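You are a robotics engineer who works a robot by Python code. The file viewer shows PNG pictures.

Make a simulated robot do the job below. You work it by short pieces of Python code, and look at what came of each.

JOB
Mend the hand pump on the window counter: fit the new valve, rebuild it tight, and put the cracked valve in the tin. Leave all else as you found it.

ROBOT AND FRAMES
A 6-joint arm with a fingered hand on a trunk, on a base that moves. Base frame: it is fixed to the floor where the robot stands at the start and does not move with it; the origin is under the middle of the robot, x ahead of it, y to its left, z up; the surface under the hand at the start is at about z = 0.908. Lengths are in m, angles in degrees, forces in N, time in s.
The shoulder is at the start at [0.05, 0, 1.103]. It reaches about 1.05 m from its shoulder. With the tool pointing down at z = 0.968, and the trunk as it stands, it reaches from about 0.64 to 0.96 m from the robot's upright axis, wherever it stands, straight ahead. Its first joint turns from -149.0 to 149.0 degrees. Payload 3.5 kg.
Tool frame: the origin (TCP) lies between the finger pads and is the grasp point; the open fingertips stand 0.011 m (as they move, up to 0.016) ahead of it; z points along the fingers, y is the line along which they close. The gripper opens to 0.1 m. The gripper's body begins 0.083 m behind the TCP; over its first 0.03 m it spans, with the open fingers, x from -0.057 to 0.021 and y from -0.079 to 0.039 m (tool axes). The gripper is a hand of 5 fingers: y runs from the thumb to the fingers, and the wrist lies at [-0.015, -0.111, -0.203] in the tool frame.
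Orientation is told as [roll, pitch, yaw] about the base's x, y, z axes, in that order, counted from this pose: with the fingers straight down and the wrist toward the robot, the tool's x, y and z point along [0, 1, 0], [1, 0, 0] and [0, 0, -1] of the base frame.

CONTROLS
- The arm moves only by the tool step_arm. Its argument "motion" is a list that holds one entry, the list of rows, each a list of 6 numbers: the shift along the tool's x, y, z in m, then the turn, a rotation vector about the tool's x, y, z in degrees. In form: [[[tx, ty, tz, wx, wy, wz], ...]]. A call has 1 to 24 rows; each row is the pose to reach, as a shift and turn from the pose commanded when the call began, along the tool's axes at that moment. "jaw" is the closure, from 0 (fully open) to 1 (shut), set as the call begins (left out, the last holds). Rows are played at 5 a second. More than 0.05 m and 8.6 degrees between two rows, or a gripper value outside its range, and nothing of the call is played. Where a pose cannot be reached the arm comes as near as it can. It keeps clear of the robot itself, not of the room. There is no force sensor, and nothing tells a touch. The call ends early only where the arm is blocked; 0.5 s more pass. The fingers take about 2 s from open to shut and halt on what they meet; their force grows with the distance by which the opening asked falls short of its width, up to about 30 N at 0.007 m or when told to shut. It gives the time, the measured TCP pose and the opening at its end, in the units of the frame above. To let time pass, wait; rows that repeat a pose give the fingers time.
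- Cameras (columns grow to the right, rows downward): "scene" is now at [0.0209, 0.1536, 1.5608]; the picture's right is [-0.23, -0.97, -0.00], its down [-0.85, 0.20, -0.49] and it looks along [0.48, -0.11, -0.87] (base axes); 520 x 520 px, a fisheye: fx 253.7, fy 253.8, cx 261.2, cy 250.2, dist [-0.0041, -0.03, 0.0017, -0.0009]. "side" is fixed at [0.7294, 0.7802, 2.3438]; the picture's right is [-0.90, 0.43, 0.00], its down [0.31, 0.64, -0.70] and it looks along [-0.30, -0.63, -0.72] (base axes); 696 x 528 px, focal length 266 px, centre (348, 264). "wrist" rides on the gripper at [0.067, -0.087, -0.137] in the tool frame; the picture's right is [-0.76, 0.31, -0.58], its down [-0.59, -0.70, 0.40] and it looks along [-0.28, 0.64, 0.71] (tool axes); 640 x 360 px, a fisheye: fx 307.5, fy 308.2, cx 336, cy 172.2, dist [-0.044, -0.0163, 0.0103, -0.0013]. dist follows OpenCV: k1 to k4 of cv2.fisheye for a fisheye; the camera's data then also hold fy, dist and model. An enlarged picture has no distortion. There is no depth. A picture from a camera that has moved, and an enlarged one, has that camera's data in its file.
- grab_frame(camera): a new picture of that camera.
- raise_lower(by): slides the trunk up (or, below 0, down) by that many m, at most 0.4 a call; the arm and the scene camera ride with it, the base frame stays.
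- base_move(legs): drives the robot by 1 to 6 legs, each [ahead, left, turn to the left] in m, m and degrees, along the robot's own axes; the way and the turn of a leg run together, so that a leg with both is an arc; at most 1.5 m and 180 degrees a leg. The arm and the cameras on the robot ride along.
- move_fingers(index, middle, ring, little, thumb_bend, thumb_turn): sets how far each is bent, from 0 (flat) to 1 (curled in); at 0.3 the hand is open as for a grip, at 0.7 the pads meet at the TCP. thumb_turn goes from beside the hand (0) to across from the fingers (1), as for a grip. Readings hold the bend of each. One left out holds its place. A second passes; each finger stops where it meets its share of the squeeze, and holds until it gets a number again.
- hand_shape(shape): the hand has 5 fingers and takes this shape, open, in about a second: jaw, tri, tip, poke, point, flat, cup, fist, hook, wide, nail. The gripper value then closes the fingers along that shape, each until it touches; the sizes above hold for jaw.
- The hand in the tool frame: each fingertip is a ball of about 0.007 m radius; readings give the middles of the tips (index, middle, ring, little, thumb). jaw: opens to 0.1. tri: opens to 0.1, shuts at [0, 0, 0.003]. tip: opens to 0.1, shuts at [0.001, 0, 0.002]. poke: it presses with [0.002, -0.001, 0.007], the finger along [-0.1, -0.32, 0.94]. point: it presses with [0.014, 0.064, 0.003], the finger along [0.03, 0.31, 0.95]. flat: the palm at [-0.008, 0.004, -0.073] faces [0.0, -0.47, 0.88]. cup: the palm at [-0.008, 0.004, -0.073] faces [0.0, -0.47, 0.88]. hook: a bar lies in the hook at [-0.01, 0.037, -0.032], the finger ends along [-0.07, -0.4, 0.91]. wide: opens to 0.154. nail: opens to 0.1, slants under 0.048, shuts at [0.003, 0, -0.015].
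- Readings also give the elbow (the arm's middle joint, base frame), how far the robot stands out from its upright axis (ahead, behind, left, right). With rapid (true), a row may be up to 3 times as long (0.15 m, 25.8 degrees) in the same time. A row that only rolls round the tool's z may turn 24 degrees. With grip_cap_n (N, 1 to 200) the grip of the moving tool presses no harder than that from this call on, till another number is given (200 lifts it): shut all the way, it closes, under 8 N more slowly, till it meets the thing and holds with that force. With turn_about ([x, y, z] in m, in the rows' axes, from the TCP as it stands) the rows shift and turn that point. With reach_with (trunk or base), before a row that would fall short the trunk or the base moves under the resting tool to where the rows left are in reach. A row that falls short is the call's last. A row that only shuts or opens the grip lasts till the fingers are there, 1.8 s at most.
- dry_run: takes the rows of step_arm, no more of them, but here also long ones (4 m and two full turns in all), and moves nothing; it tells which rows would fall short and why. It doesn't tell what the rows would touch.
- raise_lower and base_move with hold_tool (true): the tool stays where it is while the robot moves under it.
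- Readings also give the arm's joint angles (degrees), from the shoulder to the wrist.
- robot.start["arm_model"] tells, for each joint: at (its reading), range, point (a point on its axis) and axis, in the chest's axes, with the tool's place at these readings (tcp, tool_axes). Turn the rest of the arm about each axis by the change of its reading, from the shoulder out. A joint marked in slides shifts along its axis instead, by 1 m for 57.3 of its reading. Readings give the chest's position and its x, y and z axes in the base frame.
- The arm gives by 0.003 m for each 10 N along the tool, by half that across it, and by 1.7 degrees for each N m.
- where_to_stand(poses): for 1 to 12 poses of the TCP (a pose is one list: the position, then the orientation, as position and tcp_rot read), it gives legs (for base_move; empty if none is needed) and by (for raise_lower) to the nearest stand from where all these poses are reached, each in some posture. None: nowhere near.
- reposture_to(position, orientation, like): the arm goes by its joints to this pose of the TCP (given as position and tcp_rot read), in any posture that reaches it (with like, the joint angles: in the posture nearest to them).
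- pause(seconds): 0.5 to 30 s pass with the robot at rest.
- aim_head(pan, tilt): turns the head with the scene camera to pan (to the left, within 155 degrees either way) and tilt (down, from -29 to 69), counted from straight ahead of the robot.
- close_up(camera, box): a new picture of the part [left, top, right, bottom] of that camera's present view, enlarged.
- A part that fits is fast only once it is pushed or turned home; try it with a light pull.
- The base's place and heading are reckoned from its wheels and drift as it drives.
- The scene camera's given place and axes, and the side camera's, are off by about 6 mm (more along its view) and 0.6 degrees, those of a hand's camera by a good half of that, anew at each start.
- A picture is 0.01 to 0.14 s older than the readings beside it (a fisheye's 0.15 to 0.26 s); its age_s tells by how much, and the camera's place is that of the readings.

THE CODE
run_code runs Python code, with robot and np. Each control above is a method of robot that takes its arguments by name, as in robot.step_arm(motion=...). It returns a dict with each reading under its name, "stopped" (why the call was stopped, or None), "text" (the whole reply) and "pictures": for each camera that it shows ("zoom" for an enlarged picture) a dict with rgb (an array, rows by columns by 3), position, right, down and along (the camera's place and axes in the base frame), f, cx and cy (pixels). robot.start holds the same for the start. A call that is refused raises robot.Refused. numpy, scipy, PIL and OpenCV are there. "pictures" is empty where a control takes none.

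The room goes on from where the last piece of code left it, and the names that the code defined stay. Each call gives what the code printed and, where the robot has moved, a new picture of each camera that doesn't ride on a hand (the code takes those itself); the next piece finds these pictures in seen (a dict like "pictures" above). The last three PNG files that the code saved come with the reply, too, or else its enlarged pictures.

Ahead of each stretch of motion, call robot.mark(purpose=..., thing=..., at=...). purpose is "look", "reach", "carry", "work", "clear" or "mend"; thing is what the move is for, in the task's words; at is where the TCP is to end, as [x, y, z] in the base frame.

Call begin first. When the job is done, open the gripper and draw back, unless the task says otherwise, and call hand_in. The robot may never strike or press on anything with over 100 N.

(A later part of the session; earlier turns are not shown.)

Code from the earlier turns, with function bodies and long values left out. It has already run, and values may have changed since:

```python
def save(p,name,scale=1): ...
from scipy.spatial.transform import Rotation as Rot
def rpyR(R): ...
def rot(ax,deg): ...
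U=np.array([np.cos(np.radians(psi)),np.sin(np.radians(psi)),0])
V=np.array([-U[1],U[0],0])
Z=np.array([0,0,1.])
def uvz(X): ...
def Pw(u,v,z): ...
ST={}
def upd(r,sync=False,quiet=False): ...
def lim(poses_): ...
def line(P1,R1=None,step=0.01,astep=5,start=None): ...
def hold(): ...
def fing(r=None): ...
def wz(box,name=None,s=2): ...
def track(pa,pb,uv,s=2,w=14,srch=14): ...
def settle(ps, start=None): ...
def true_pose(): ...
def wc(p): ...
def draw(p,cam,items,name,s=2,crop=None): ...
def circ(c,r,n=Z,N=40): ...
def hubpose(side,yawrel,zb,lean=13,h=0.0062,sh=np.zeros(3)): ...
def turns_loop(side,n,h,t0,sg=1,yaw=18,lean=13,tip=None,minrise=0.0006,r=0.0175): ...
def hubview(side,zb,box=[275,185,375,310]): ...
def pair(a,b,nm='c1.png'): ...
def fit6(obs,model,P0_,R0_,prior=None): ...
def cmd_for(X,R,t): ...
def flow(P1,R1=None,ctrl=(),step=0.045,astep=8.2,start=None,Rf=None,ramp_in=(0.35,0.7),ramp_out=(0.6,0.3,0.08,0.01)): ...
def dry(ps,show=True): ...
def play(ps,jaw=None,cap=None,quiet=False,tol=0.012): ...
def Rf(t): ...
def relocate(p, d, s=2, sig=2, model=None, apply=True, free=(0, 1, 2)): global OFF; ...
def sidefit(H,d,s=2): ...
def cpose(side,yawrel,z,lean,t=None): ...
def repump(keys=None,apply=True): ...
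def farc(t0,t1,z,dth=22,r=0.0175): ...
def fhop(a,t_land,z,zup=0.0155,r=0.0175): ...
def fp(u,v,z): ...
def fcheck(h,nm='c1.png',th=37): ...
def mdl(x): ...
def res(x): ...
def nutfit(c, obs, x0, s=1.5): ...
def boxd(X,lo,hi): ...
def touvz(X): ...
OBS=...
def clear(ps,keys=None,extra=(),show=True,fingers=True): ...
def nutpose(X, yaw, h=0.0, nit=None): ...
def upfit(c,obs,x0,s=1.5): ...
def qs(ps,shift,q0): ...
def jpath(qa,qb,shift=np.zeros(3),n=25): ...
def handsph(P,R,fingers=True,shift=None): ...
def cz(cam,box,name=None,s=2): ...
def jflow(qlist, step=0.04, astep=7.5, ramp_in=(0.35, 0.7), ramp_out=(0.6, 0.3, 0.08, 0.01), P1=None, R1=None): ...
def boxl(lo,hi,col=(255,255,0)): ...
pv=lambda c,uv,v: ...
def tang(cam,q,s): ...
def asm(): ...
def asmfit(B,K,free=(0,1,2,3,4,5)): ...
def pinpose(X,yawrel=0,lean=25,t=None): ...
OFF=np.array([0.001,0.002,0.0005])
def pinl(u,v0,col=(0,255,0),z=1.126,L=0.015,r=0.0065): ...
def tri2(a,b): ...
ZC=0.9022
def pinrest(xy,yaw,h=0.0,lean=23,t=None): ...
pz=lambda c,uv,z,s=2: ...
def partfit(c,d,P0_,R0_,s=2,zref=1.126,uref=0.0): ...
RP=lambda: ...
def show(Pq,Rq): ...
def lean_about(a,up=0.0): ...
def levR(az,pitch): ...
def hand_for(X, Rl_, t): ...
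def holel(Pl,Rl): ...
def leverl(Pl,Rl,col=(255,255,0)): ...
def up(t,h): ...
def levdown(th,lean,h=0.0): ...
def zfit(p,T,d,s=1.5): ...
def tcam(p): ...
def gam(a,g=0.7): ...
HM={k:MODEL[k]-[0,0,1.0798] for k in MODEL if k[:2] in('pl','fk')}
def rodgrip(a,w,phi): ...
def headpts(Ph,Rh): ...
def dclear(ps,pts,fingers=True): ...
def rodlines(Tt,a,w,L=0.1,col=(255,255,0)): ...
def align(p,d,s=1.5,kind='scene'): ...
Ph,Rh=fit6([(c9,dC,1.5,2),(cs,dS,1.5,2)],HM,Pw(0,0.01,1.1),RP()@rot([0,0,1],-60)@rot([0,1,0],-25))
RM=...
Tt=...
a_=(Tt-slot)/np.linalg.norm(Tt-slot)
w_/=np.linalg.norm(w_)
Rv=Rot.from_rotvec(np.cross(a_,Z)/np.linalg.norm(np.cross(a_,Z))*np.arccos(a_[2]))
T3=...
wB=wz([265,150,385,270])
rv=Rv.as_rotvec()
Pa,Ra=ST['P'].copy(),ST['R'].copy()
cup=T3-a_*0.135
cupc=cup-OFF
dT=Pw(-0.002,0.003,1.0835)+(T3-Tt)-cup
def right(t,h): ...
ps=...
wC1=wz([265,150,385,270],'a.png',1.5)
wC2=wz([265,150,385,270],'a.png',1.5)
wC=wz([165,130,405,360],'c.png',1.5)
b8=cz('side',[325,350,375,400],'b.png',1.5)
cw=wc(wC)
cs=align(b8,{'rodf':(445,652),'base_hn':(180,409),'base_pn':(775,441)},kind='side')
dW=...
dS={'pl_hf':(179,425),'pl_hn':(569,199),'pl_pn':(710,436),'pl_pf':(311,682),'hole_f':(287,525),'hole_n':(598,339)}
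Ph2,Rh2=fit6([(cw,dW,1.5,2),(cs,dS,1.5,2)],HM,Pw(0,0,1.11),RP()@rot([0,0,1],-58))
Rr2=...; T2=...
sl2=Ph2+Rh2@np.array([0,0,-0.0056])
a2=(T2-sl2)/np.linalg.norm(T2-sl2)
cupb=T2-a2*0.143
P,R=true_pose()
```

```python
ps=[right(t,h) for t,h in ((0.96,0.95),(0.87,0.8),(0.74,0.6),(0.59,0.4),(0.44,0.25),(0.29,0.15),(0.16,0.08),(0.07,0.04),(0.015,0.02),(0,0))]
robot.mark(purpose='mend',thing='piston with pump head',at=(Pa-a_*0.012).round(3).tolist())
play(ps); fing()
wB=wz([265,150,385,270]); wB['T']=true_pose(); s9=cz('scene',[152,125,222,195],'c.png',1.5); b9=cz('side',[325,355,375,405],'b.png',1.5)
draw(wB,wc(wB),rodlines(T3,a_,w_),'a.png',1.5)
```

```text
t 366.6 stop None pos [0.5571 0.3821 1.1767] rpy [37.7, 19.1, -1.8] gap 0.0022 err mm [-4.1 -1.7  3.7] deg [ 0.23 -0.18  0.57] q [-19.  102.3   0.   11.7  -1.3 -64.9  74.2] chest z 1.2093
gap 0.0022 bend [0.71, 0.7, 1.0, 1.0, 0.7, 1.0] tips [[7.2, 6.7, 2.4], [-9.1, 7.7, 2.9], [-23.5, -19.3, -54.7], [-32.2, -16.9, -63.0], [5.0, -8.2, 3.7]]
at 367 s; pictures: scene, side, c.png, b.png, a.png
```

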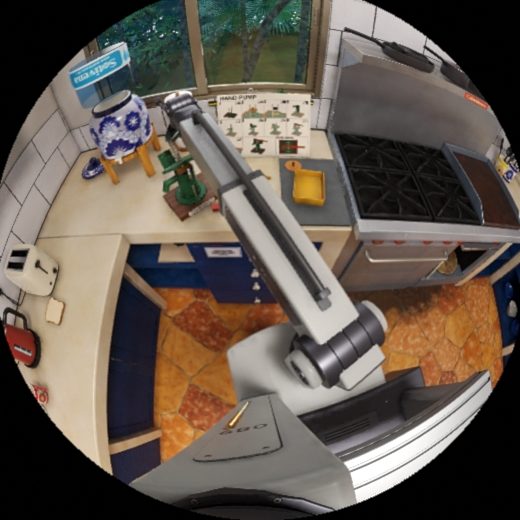

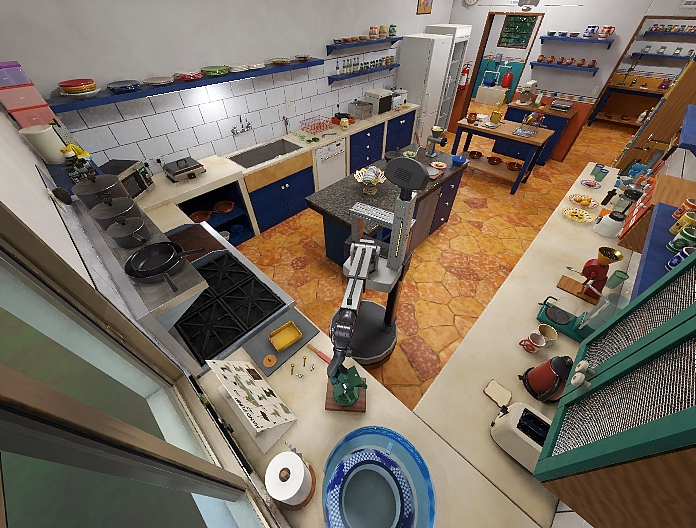

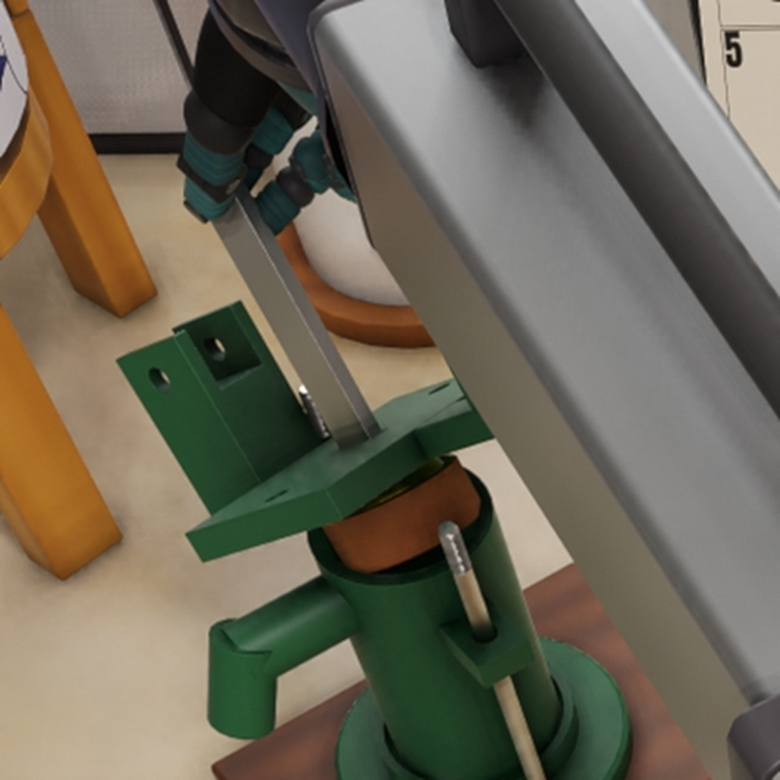

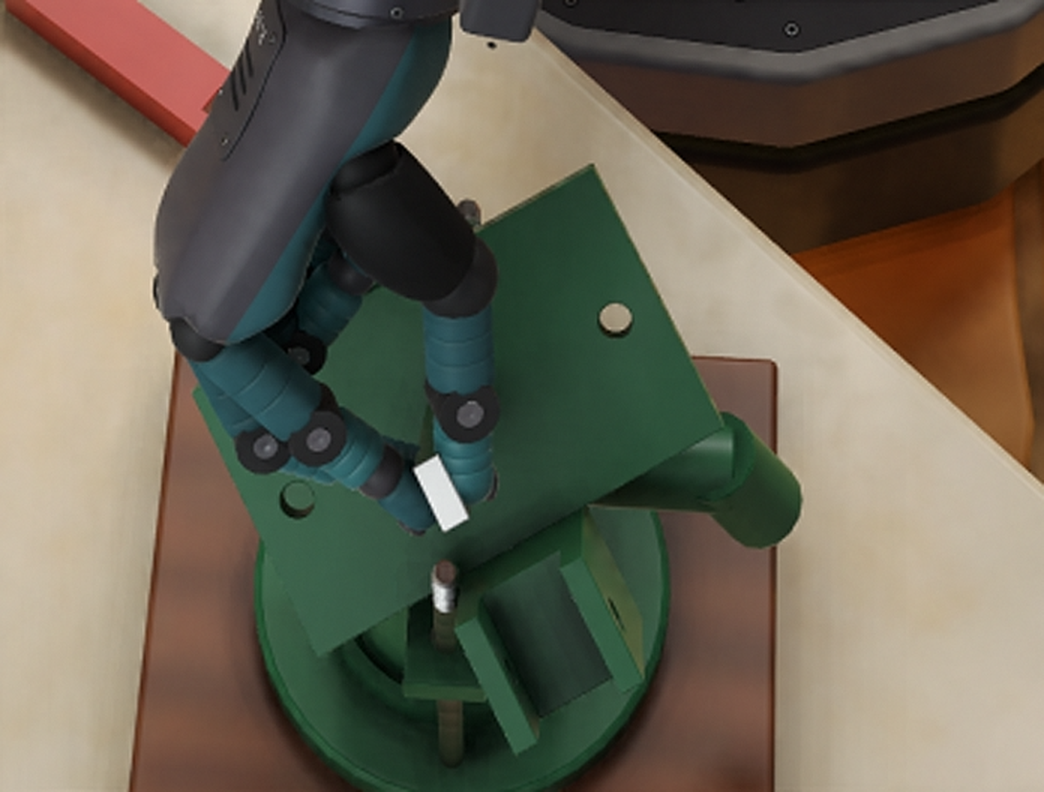

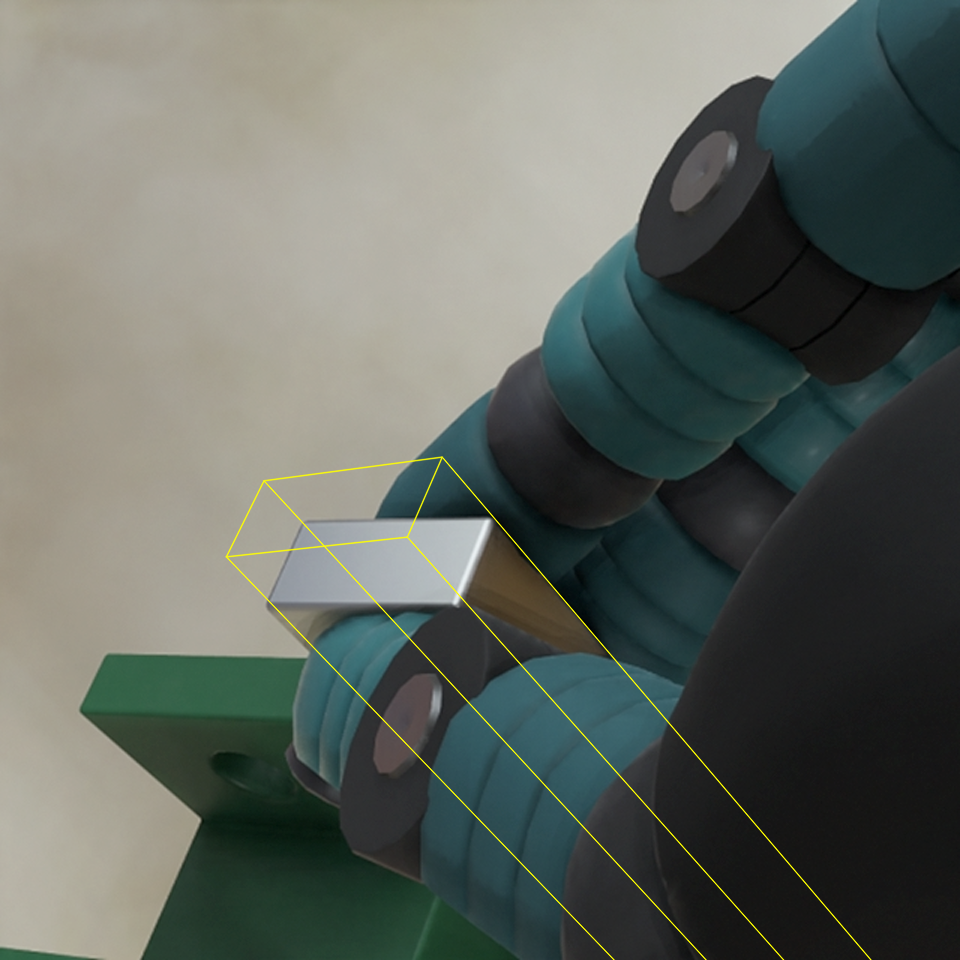

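```python
play(hold(),jaw=0.72); fing()
wA=wz([185,130,405,350],'a.png',1.5); wA['T']=true_pose(); s9=cz('scene',[152,125,222,195],'c.png',1.5); b9=cz('side',[325,355,375,405],'b.png',1.5)
```

```text
t 369.2 stop None pos [0.5599 0.3841 1.171 ] rpy [37.5, 19.5, -2.4] gap 0.0297 err mm [-1.3  0.3 -2. ] deg [0.06 0.23 0.04] q [-19.  102.    0.   11.9  -1.5 -65.   74.8] chest z 1.2093
gap 0.0297 bend [0.59, 0.59, 0.93, 0.96, 0.58, 1.0] tips [[9.0, 20.6, 3.1], [-7.9, 20.8, 3.4], [-23.7, -16.2, -40.4], [-34.0, -16.0, -49.4], [0.3, -21.9, 2.6]]
at 369 s; pictures: scene, side, a.png, c.png, b.png
```

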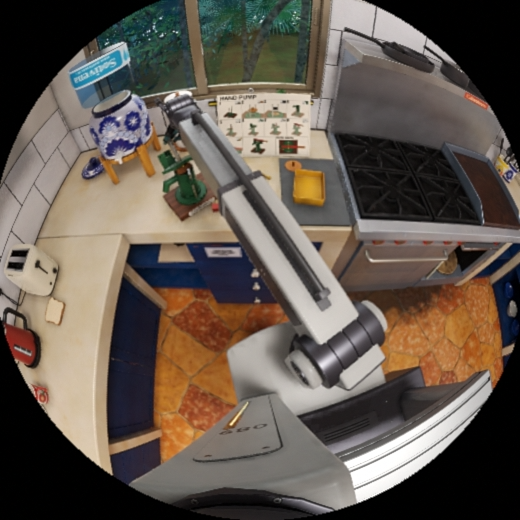

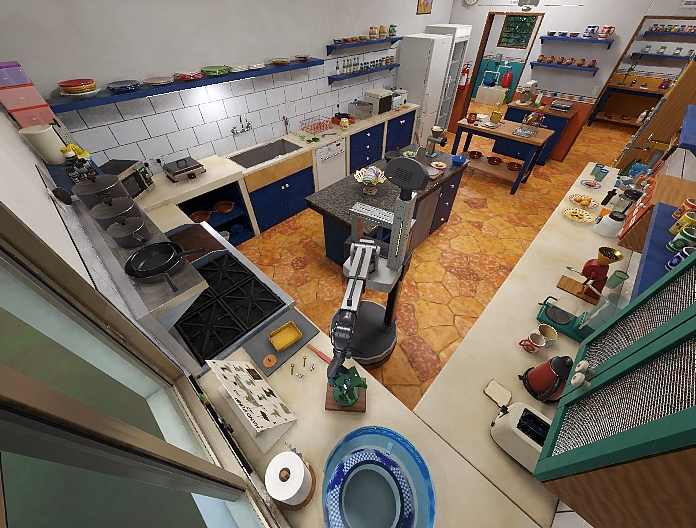

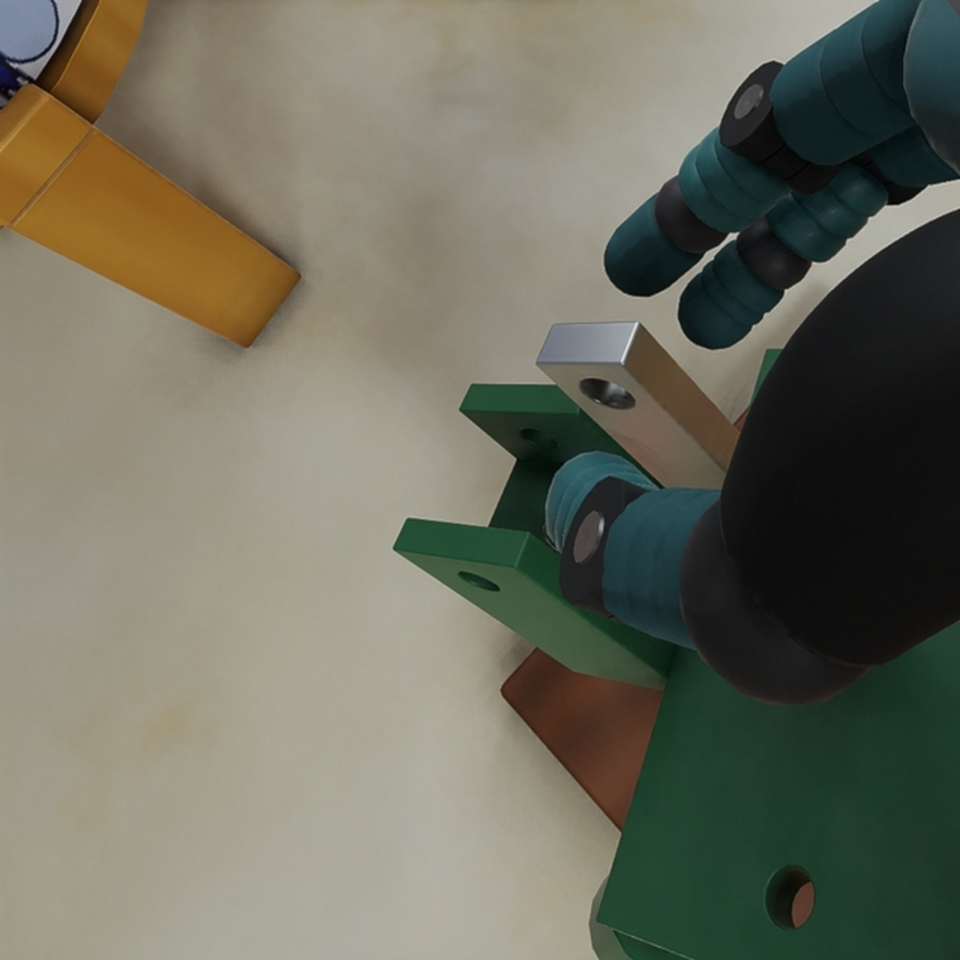

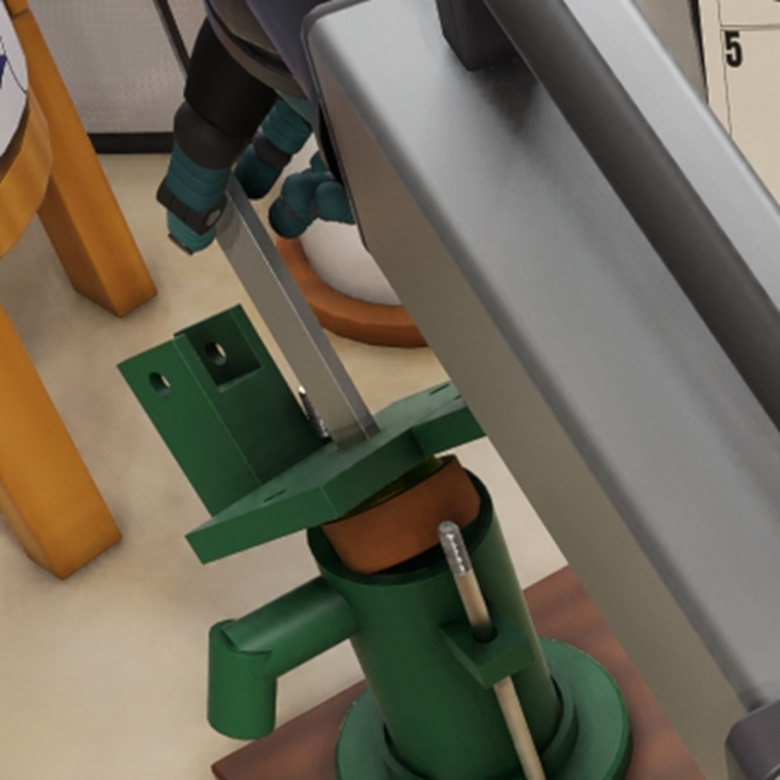

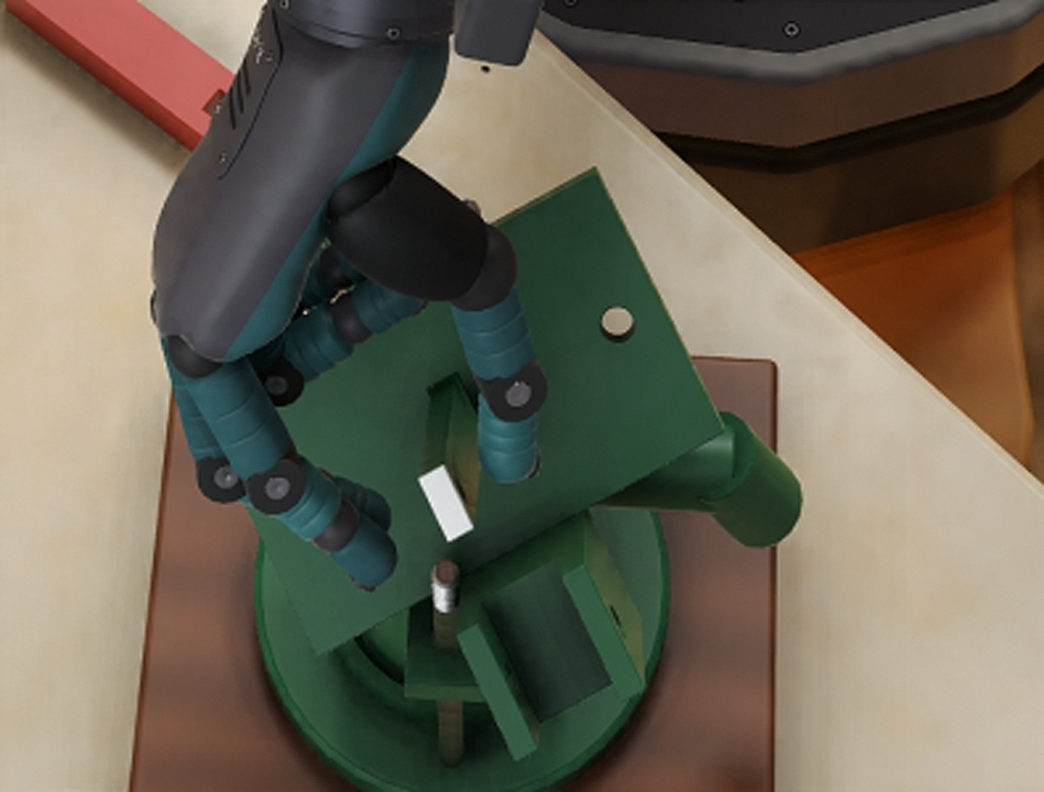

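```python
OFF=OFF-(T3-Tt); wA['T']=true_pose(); cw=wc(wA)
cs=align(b9,{'rodf':(446,572),'base_pn':(775,362)},kind='side'); c9=align(s9,{'rodn':(447,528),'base_pf':(213,768)})
dW={'pl_pn':(597,921),'hole_n':(790,896),'pl_pf':(766,349),'fk_pf':(471,384),'fk_pfi':(459,409),'fk_pni':(407,518),'fk_pn':(393,548),'fk_hni':(529,533),'fk_hn':(516,566)}
dS={'pl_hn':(596,170),'pl_pn':(725,427),'pl_pf':(319,655),'hole_n':(617,323)}
dC={'pl_pn':(186,535),'plb_pn':(203,563),'pl_hn':(324,489),'plb_hn':(337,518),'fk_pn':(118,365),'fk_hf':(239,304)}
Ph,Rh=fit6([(cw,dW,1.5,2),(cs,dS,1.5,2),(c9,dC,1.5,2)],HM,Ph,Rh); show(Ph,Rh)
T4,Rr=fit6([(cw,{'pf':(552,324),'pn':(537,363),'hn':(623,362),'hf':(639,322),'holen':(607,393)},1.5,1.5),(cs,{'hf':(418,476),'hn':(442,464),'pn':(473,529),'pf':(449,541)},1.5,2)],RM,Ph+Rh[:,2]*0.102,Rh,prior=np.array([1,1,1,.05,.05,.05])); show(T4,Rr); print((Rh.T@(T4-Ph)*1000).round(1))
slot=Ph+Rh@np.array([0,0,-0.0056]); a_=(T4-slot)/np.linalg.norm(T4-slot)
w_=Rh[:,0]+Rr[:,0]; w_-=a_*(w_@a_); w_/=np.linalg.norm(w_); n_=np.cross(a_,w_); print((RP().T@a_).round(3),np.degrees(np.arccos(a_[2])))
PHI=66; Rg=rodgrip(a_,w_,PHI); print(rpyR(Rg))
Pg,_=cmd_for(T4-a_*0.031,Rg,np.array([0,0.001,0.003])); print(Rg.T@(Pg-ST['P']), dclear([(Pg,Rg)],headpts(Ph,Rh),True), 'cup',uvz(T4-a_*0.133))
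draw(wA,cw,rodlines(T4,a_,w_),'a.png',1.5)
```

```text
align [ 0.8 -0.6 -0.8  0.7]
align [-1.3  0.9  1.2 -0.9]
rms 1.39
uvz [   0.4    9.1 1100.9] rot about u,v,z [-28.96 -17.81 -58.5 ]
rms 1.13
uvz [  -0.8   65.5 1188.3] rot about u,v,z [-28.98 -18.26 -58.52]
[ -0.4   0.6 104. ]
[-0.011  0.542  0.84 ] 32.817050865900526
[36.46   14.9902 -2.8215]
[-0.0118 -0.0059  0.0017] [(7, 12)] cup [ 0.0007 -0.0066  1.0765]
at 369 s; pictures: a.png
```

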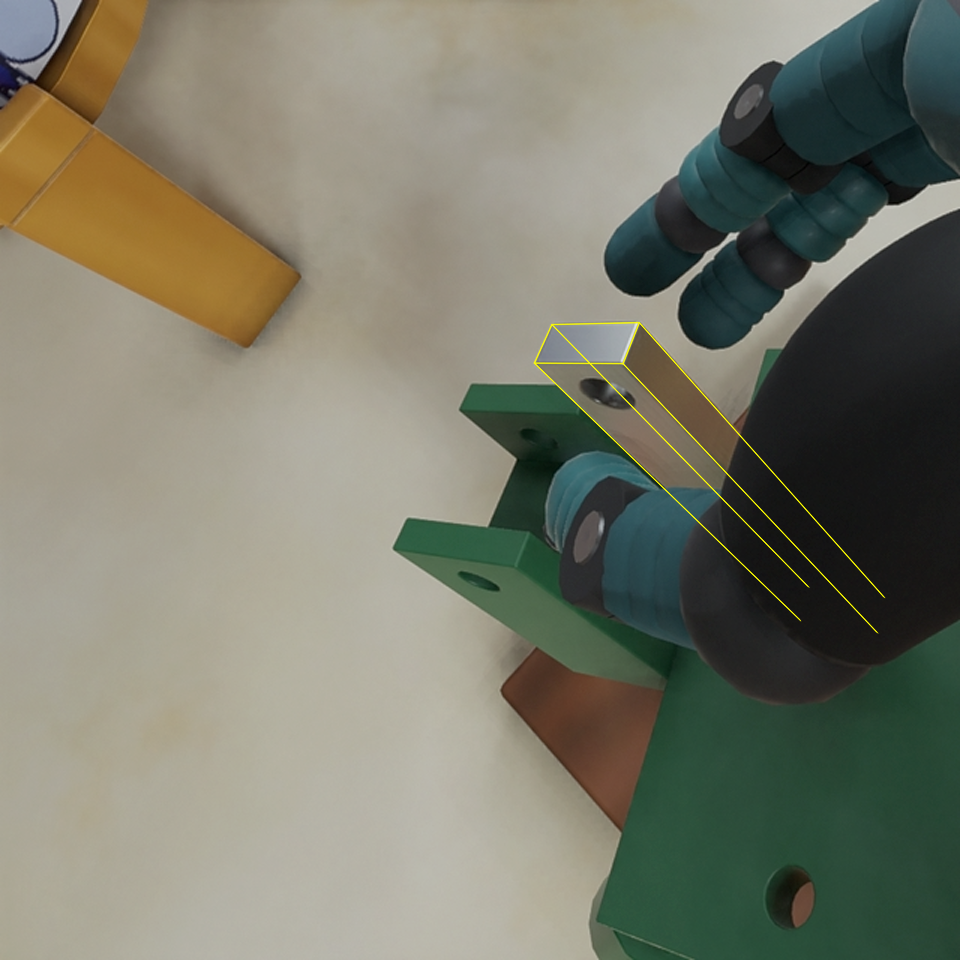

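```python
PHI=63; Rg=rodgrip(a_,w_,PHI); Pg,_=cmd_for(T4-a_*0.032,Rg,np.array([0,0.001,0.0028])); print(dclear([(Pg,Rg)],headpts(Ph,Rh),True))
play(settle(line(Pg,Rg,step=0.008))); e0=ST['Pm']-ST['P']
play(hold(),jaw=1.0,cap=200); fing()
wB=wz([255,140,385,270]); wB['T']=true_pose(); P,R=true_pose(); Rr=np.array([w_,n_,a_]).T
tt=np.array([(Rr.T@(P+R@np.array(t)-T4)) for t in ST['r']['fingertips']]); print((tt*1000).round(1))
Rv=Rot.from_rotvec(np.cross(a_,Z)/np.linalg.norm(np.cross(a_,Z))*np.arccos(a_[2])); rv=Rv.as_rotvec(); Pa,Ra=ST['P'].copy(),ST['R'].copy(); cup=T4-a_*0.133; cupc=cup-OFF
dT=Pw(-0.004,0.006,1.089)-cup; print(dT)
ps=[right(t,h) for t,h in ((0.03,0.03),(0.1,0.08),(0.21,0.15),(0.34,0.25),(0.48,0.38),(0.62,0.52),(0.75,0.68),(0.86,0.82),(0.94,0.93),(0.985,0.985),(1,1))]
if np.abs(tt[[0,1,4],0]).max()<0.006:
    robot.mark(purpose='mend',thing='piston with pump head',at=ps[-1][0].round(3).tolist())
    play(ps); fing()
wC1=wz([255,140,385,270],'a.png',1.5); save(wB,'c.png',1.5); wC=wz([165,130,405,360]); wC['T']=true_pose(); b8=cz('side',[325,350,375,400],'b.png',1.5)
```

```text
[(10, 12)]
t 370.1 stop None pos [0.5529 0.3756 1.1643] rpy [33.4, 15.2, -2.6] gap 0.0297 err mm [ 0.3  0.1 -1.3] deg [-0.05  0.21  0.24] q [-20.5 101.9   0.   11.4  -6.8 -65.8  73.9] chest z 1.2093
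t 371.5 stop None pos [0.5525 0.3757 1.1644] rpy [33.4, 15.2, -2.7] gap 0.009 err mm [-0.1  0.2 -1.2] deg [-0.05  0.21  0.14] q [-20.5 101.9   0.   11.4  -6.8 -65.8  74. ] chest z 1.2093
gap 0.009 bend [0.68, 0.67, 0.93, 0.96, 0.68, 1.0] tips [[8.6, 12.4, 2.4], [-7.7, 10.8, 3.4], [-23.7, -16.2, -40.4], [-34.0, -16.0, -49.4], [-0.3, -10.6, 3.6]]
[[ -3.6  11.4 -24.1]
 [  3.    9.8 -39.1]
 [ 49.2 -17.3 -33.4]
 [ 61.9 -17.1 -38.4]
 [ -0.6 -11.6 -32.7]]
[0.0019 0.0133 0.0125]
t 374.8 stop None pos [0.5286 0.3403 1.1918] rpy [62.9, 0.3, 1.5] gap 0.0051 err mm [-0.3  1.1 -1.1] deg [-0.11  0.3   0.35] q [-19.3  96.6   0.    3.8  -5.3 -28.2  78.9] chest z 1.2098
gap 0.0051 bend [0.69, 0.68, 1.0, 1.0, 0.7, 1.0] tips [[7.4, 10.1, 2.6], [-9.8, 10.5, 3.6], [-22.9, -18.7, -55.0], [-32.1, -16.4, -63.8], [-2.3, -6.7, 1.6]]
at 375 s; pictures: scene, side, a.png, c.png, b.png
```

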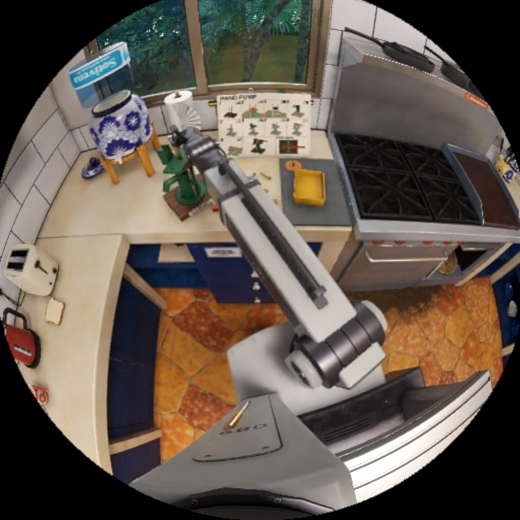

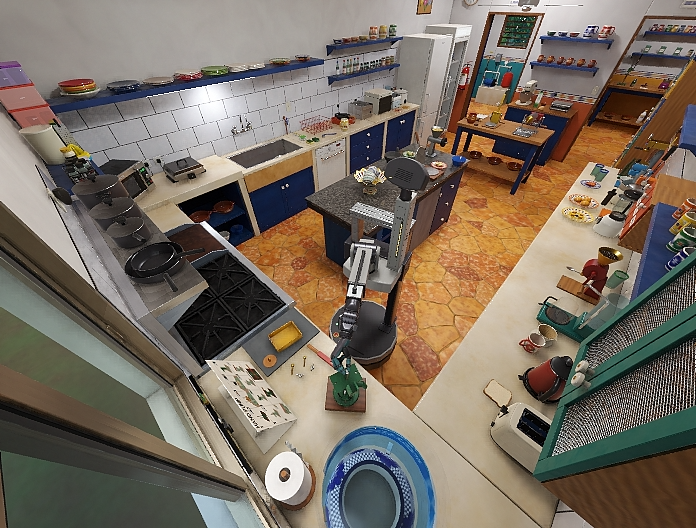

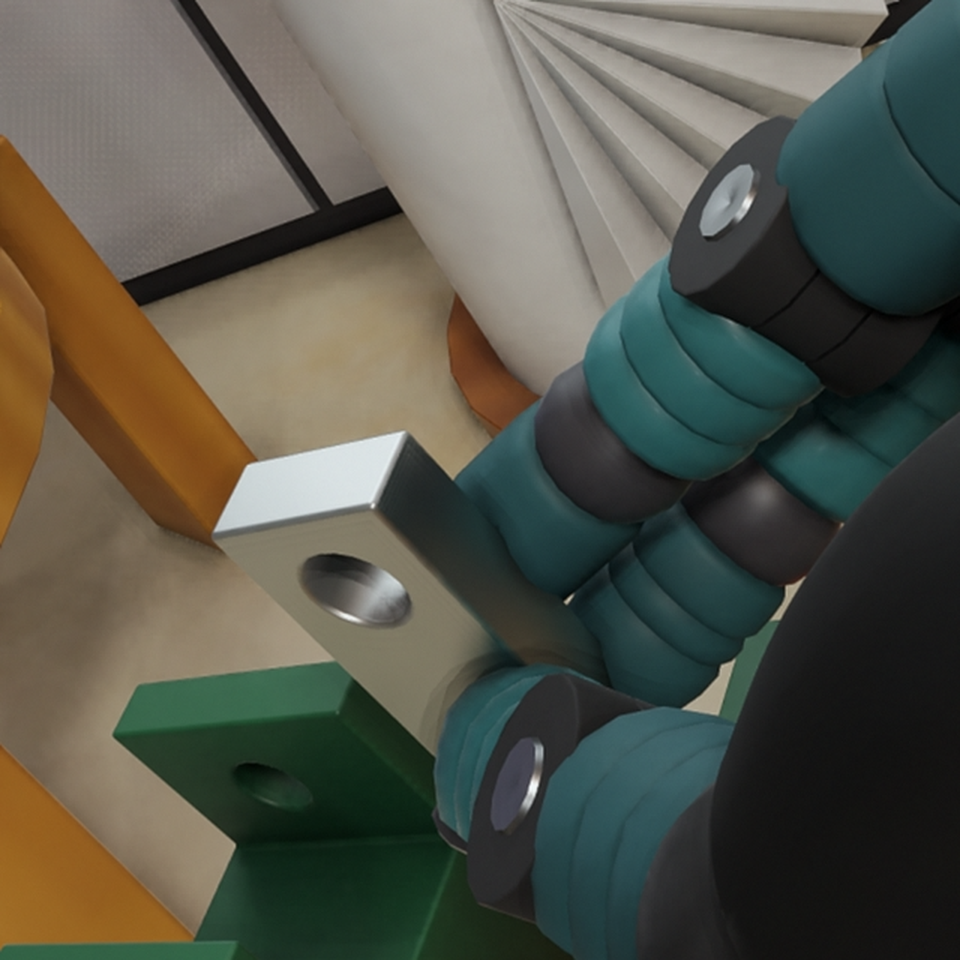

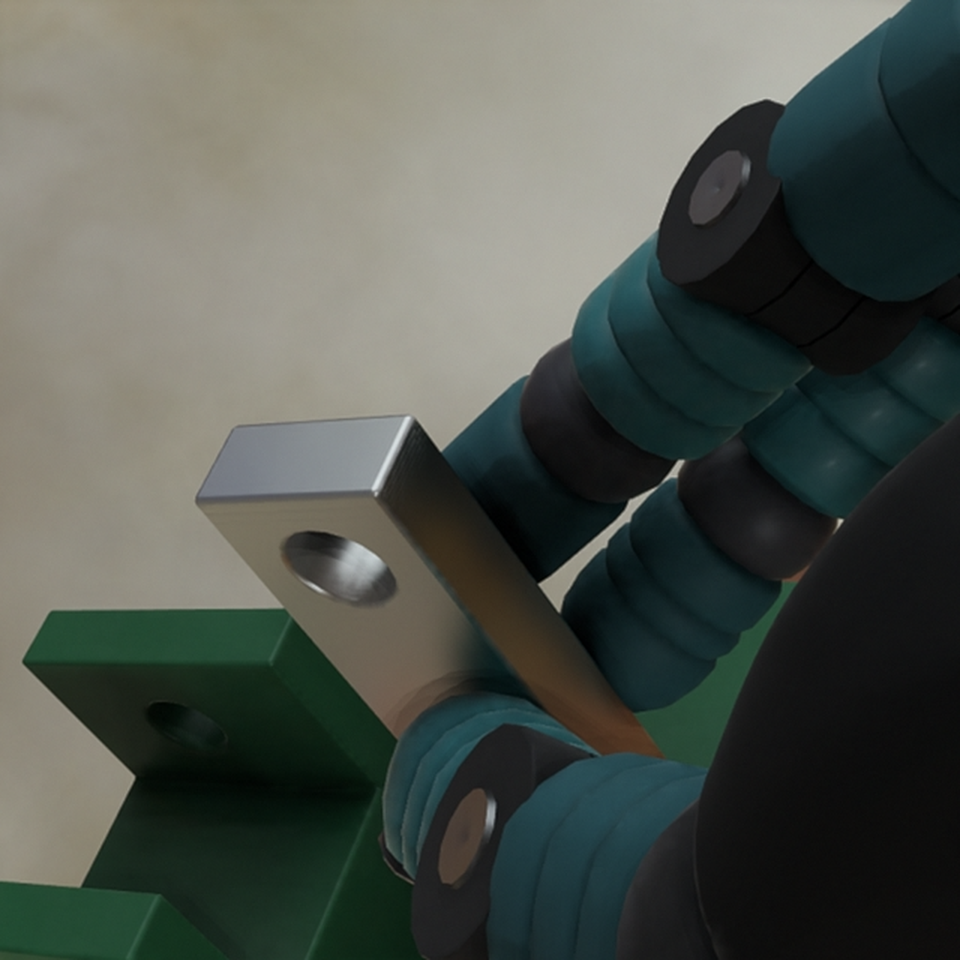

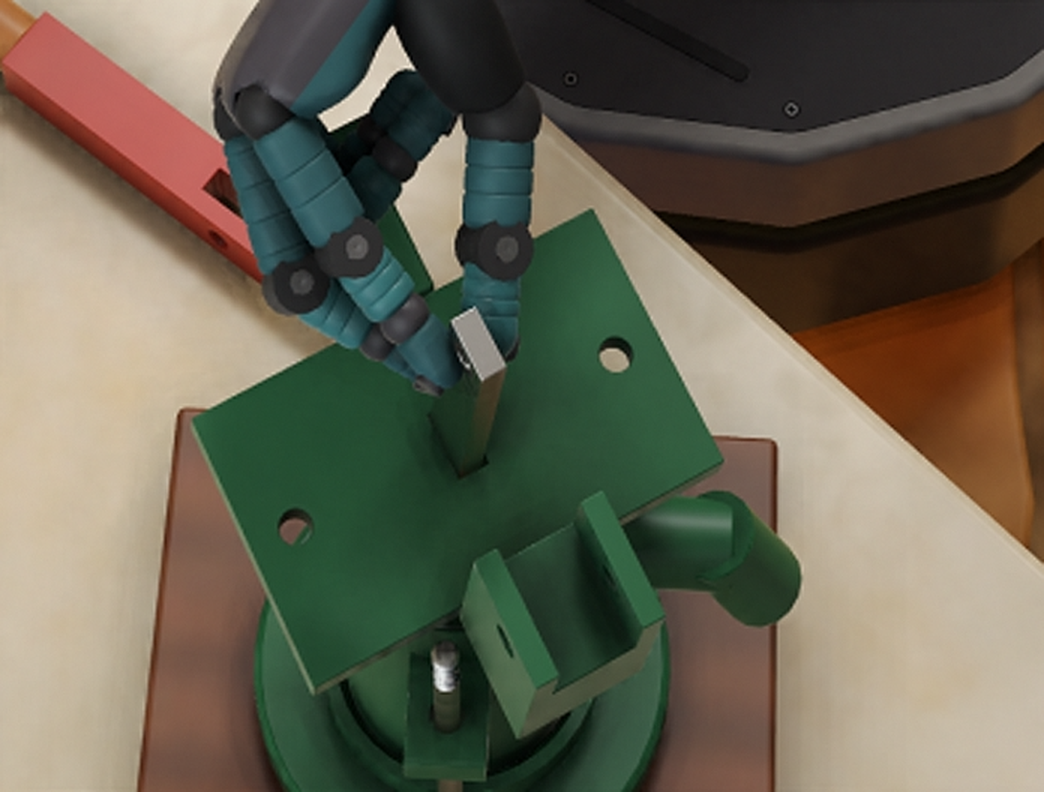

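```python
cs=align(b8,{'rodf':(445,652),'base_hn':(180,409),'base_pn':(775,441)},kind='side'); wC1['T']=true_pose(); cw1=wc(wC1)
dS={'pl_hf':(192,420),'pl_hn':(593,208),'pl_pn':(724,459),'pl_pf':(314,688),'hole_f':(295,526),'hole_n':(615,355)}
Ph2,Rh2=fit6([(cw1,{'fk_pf':(138,685),'fk_pfi':(113,735),'fk_hfi':(339,710),'fk_hni':(238,941)},1.5,3),(cs,dS,1.5,2)],HM,Pw(0,0,1.115),RP()@rot([0,0,1],-60)); show(Ph2,Rh2)
T2,Rr2=fit6([(cw1,{'pn':(214,537),'pf':(248,463),'hf':(405,431),'hn':(374,505),'holen':(356,590)},1.5,3),(cs,{'hf':(452,319),'hn':(475,307),'pn':(505,367),'pf':(483,379)},1.5,2)],RM,Ph2+Rh2[:,2]*0.102,Rh2,prior=np.array([1,1,1,.05,.05,.05])); show(T2,Rr2)
sl2=Ph2+Rh2@np.array([0,0,-0.0056]); a2=(T2-sl2)/np.linalg.norm(T2-sl2); cupb=T2-a2*0.143; print('axis',(RP().T@a2).round(3),'cup bottom',(uvz(cupb)*1000).round(1))
Pa,Ra=ST['P'].copy(),ST['R'].copy()
PARKH=np.array([0.715,0.268,ZC]); D_=PARKH+Z*0.006-cupb; print(D_)
wp=[Pa+Z*0.004,Pa+Z*0.011+U*0.004+V*0.001]
main=flow(Pa+D_,Ra,ctrl=[Pa+Z*0.02+U*0.09+V*0.01,Pa+Z*0.04+D_*[1,1,0],Pa+D_*[1,1,0.5]],start=(wp[-1],Ra),step=0.032,ramp_in=(0.4,0.7),ramp_out=(0.8,0.55,0.3,0.12,0.03))
ps=[(p,Ra) for p in wp]+main; print(len(ps),lim(ps))
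pts=np.r_[headpts(Ph2,Rh2),circ(cupb,0.029,a2),circ(cupb+a2*0.02,0.03,a2)]; mins=[]
for P,R in ps:
    Q=touvz(pts+(P-Pa)); dd={k:boxd(Q,*OBS[k]).min() for k in ('rodn','rodf','board','lug')}
    dd['barrel']=np.hypot(np.maximum(np.hypot(Q[:,0],Q[:,1])-0.036,0),np.maximum(Q[:,2]-1.0685,0)).min()
    mins.append((round(min(dd.values())*1000),min(dd,key=dd.get)))
print(mins)
if min(m[0] for m in mins[1:])>=5:
    robot.mark(purpose='carry',thing='piston with pump head',at=ps[-1][0].round(3).tolist())
    play(ps); fing()
    wC2=wz([255,140,385,270],'a.png',1.5); wC=wz([165,130,405,360]); wC['T']=true_pose(); b8=cz('side',[280,350,340,410],'b.png',1.5); s8=cz('scene',[195,130,265,200],'c.png',1.5)
```

```text
align [ 1.3 -2.4  0.2  2.6 -1.4 -0. ]
rms 0.74
uvz [  -0.3   -0.8 1113.8] rot about u,v,z [ -4.64  -7.72 -58.76]
rms 0.46
uvz [  -8.3   13.  1215.1] rot about u,v,z [ -4.1   -8.16 -58.77]
axis [-0.077  0.135  0.988] cup bottom [   2.8   -6.2 1073.8]
[ 0.1859 -0.063  -0.1656]
17 ([], array([-19.5,  80.6,   0. ,   3.7,  -6.4, -29.5,  21.9]), array([ -2.1,  97.9,   0. ,   9. ,  47.3, -18. ,  79.9]))
[(4, 'rodf'), (8, 'rodf'), (8, 'rodf'), (9, 'rodf'), (13, 'rodf'), (38, 'barrel'), (40, 'barrel'), (47, 'barrel'), (61, 'barrel'), (73, 'barrel'), (80, 'barrel'), (57, 'board'), (36, 'board'), (23, 'board'), (19, 'board'), (18, 'board'), (18, 'board')]
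t 378.3 stop None pos [0.7141 0.2779 1.0266] rpy [63.0, 0.2, 1.5] gap 0.005 err mm [-0.7  1.8 -0.7] deg [-0.    0.2   0.35] q [ -2.2  80.7   0.    9.   47.3 -18.5  22.1] chest z 1.2094
gap 0.005 bend [0.69, 0.68, 1.0, 1.0, 0.7, 1.0] tips [[7.4, 10.1, 2.6], [-9.8, 10.5, 3.6], [-22.9, -18.7, -55.0], [-32.1, -16.4, -63.8], [-2.3, -6.7, 1.6]]
at 378 s; pictures: scene, side, a.png, b.png, c.png
```

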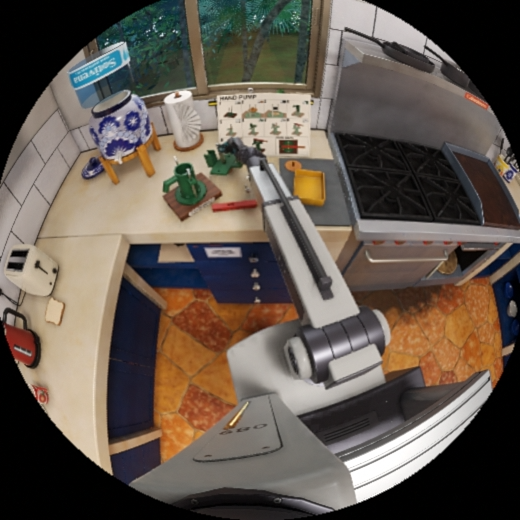

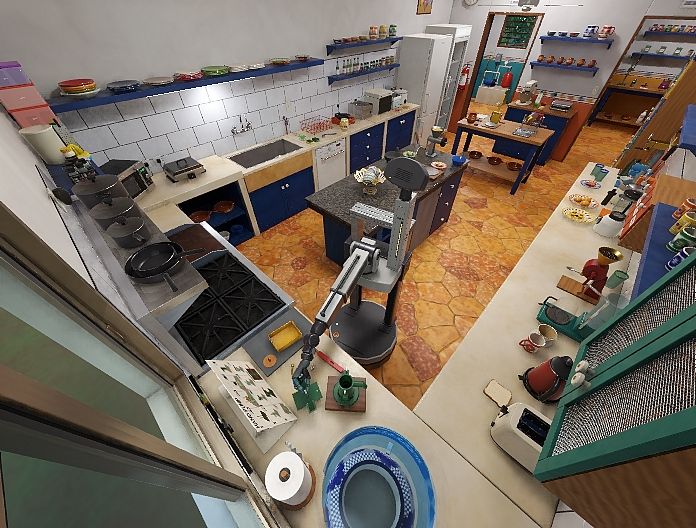

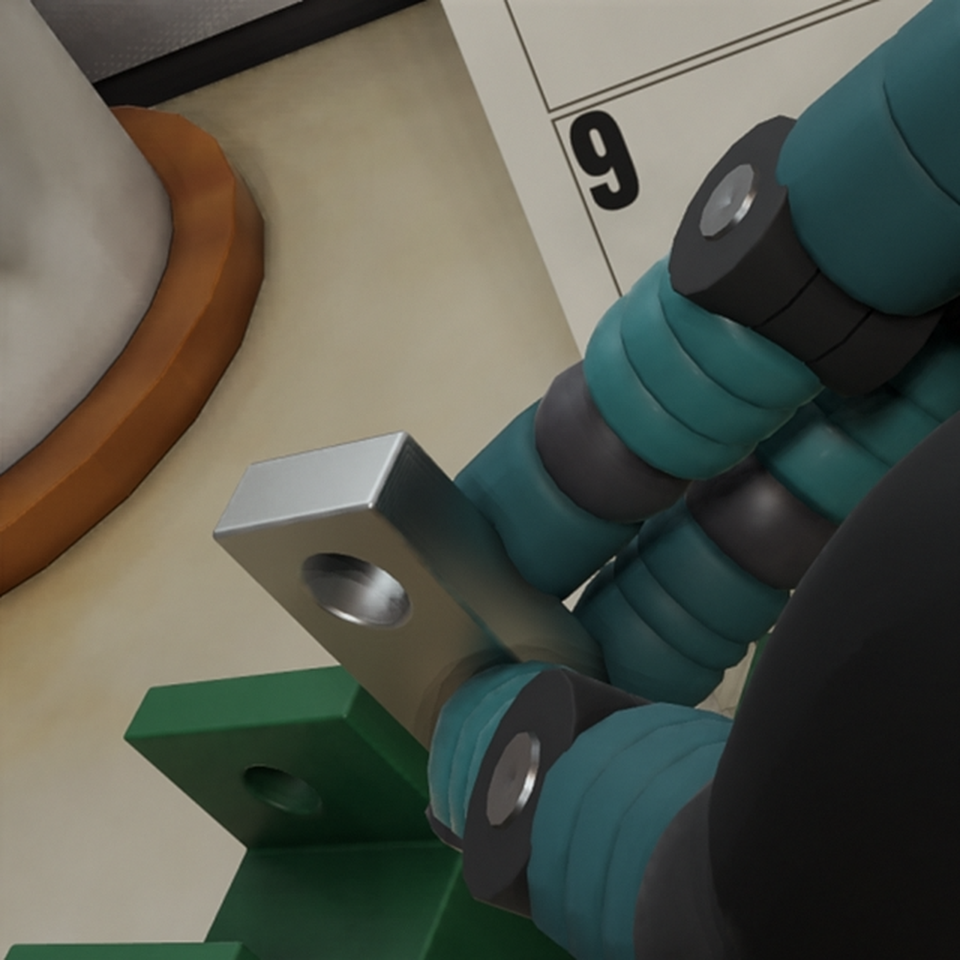

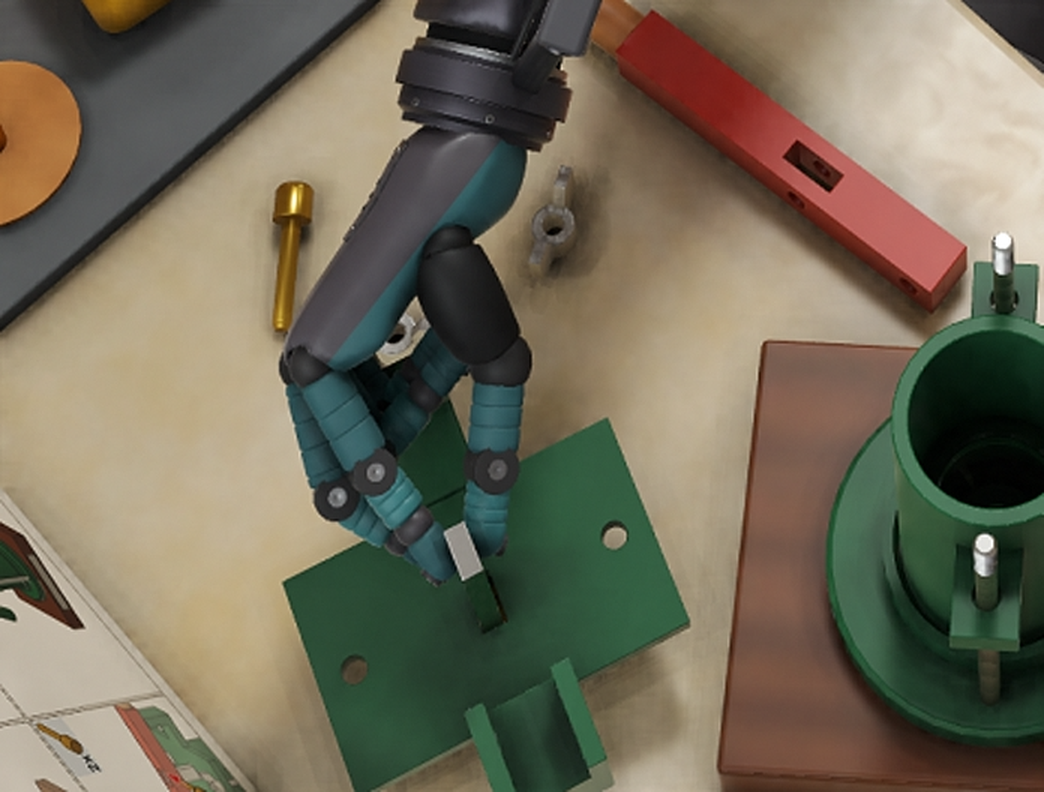

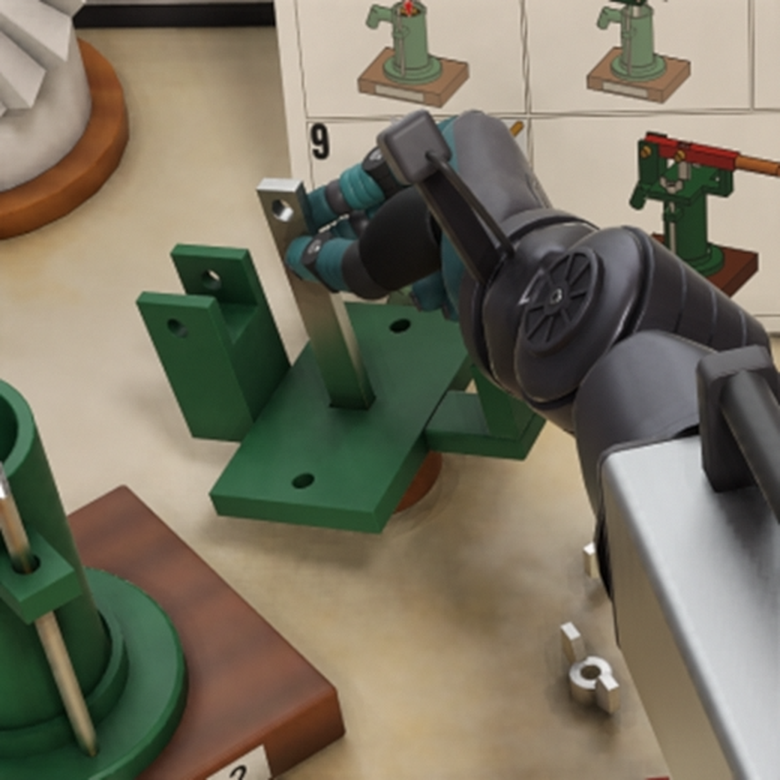

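```python
Pa,Ra=ST['P'].copy(),ST['R'].copy()
cb=cupb+D_-OFF
rv2=np.cross(a2,Z); rv2=rv2/np.linalg.norm(rv2)*np.arccos(a2[2])
def stand(t,dz):
    M=Rot.from_rotvec(rv2*t).as_matrix(); return (cb+M@(Pa-cb)+Z*dz,M@Ra)
ps=[stand(t,dz) for t,dz in ((0.05,-0.0012),(0.25,-0.003),(0.55,-0.0048),(0.8,-0.0064),(0.95,-0.0075),(1,-0.008),(1,-0.008))]
print(lim(ps)); robot.mark(purpose='carry',thing='piston with pump head',at=ps[-1][0].round(3).tolist())
play(ps); fing()
wC2=wz([255,140,385,270],'a.png',1.5); b8=cz('side',[280,360,340,420],'b.png',1.5); s8=cz('scene',[195,130,265,200],'c.png',1.5)
```

```text
([], array([ -2. ,  77.1,   0. ,   8.5,  49.1, -17.8,  -8.9]), array([  0.1,  80.4,   0. ,   8.9,  83.5, -17. ,  20.4]))
t 379.8 stop None pos [0.7151 0.2563 1.0201] rpy [71.9, 0.2, 1.4] gap 0.005 err mm [-0.1 -1.5  0.4] deg [-0.04  0.17  0.25] q [  0.1  77.2   0.    8.5  82.4 -18.   -7.8] chest z 1.2092
gap 0.005 bend [0.69, 0.68, 1.0, 1.0, 0.7, 1.0] tips [[7.4, 10.1, 2.6], [-9.8, 10.5, 3.6], [-22.9, -18.7, -55.0], [-32.1, -16.4, -63.8], [-0.8, -7.1, 1.6]]
at 380 s; pictures: scene, side, a.png, b.png, c.png
```

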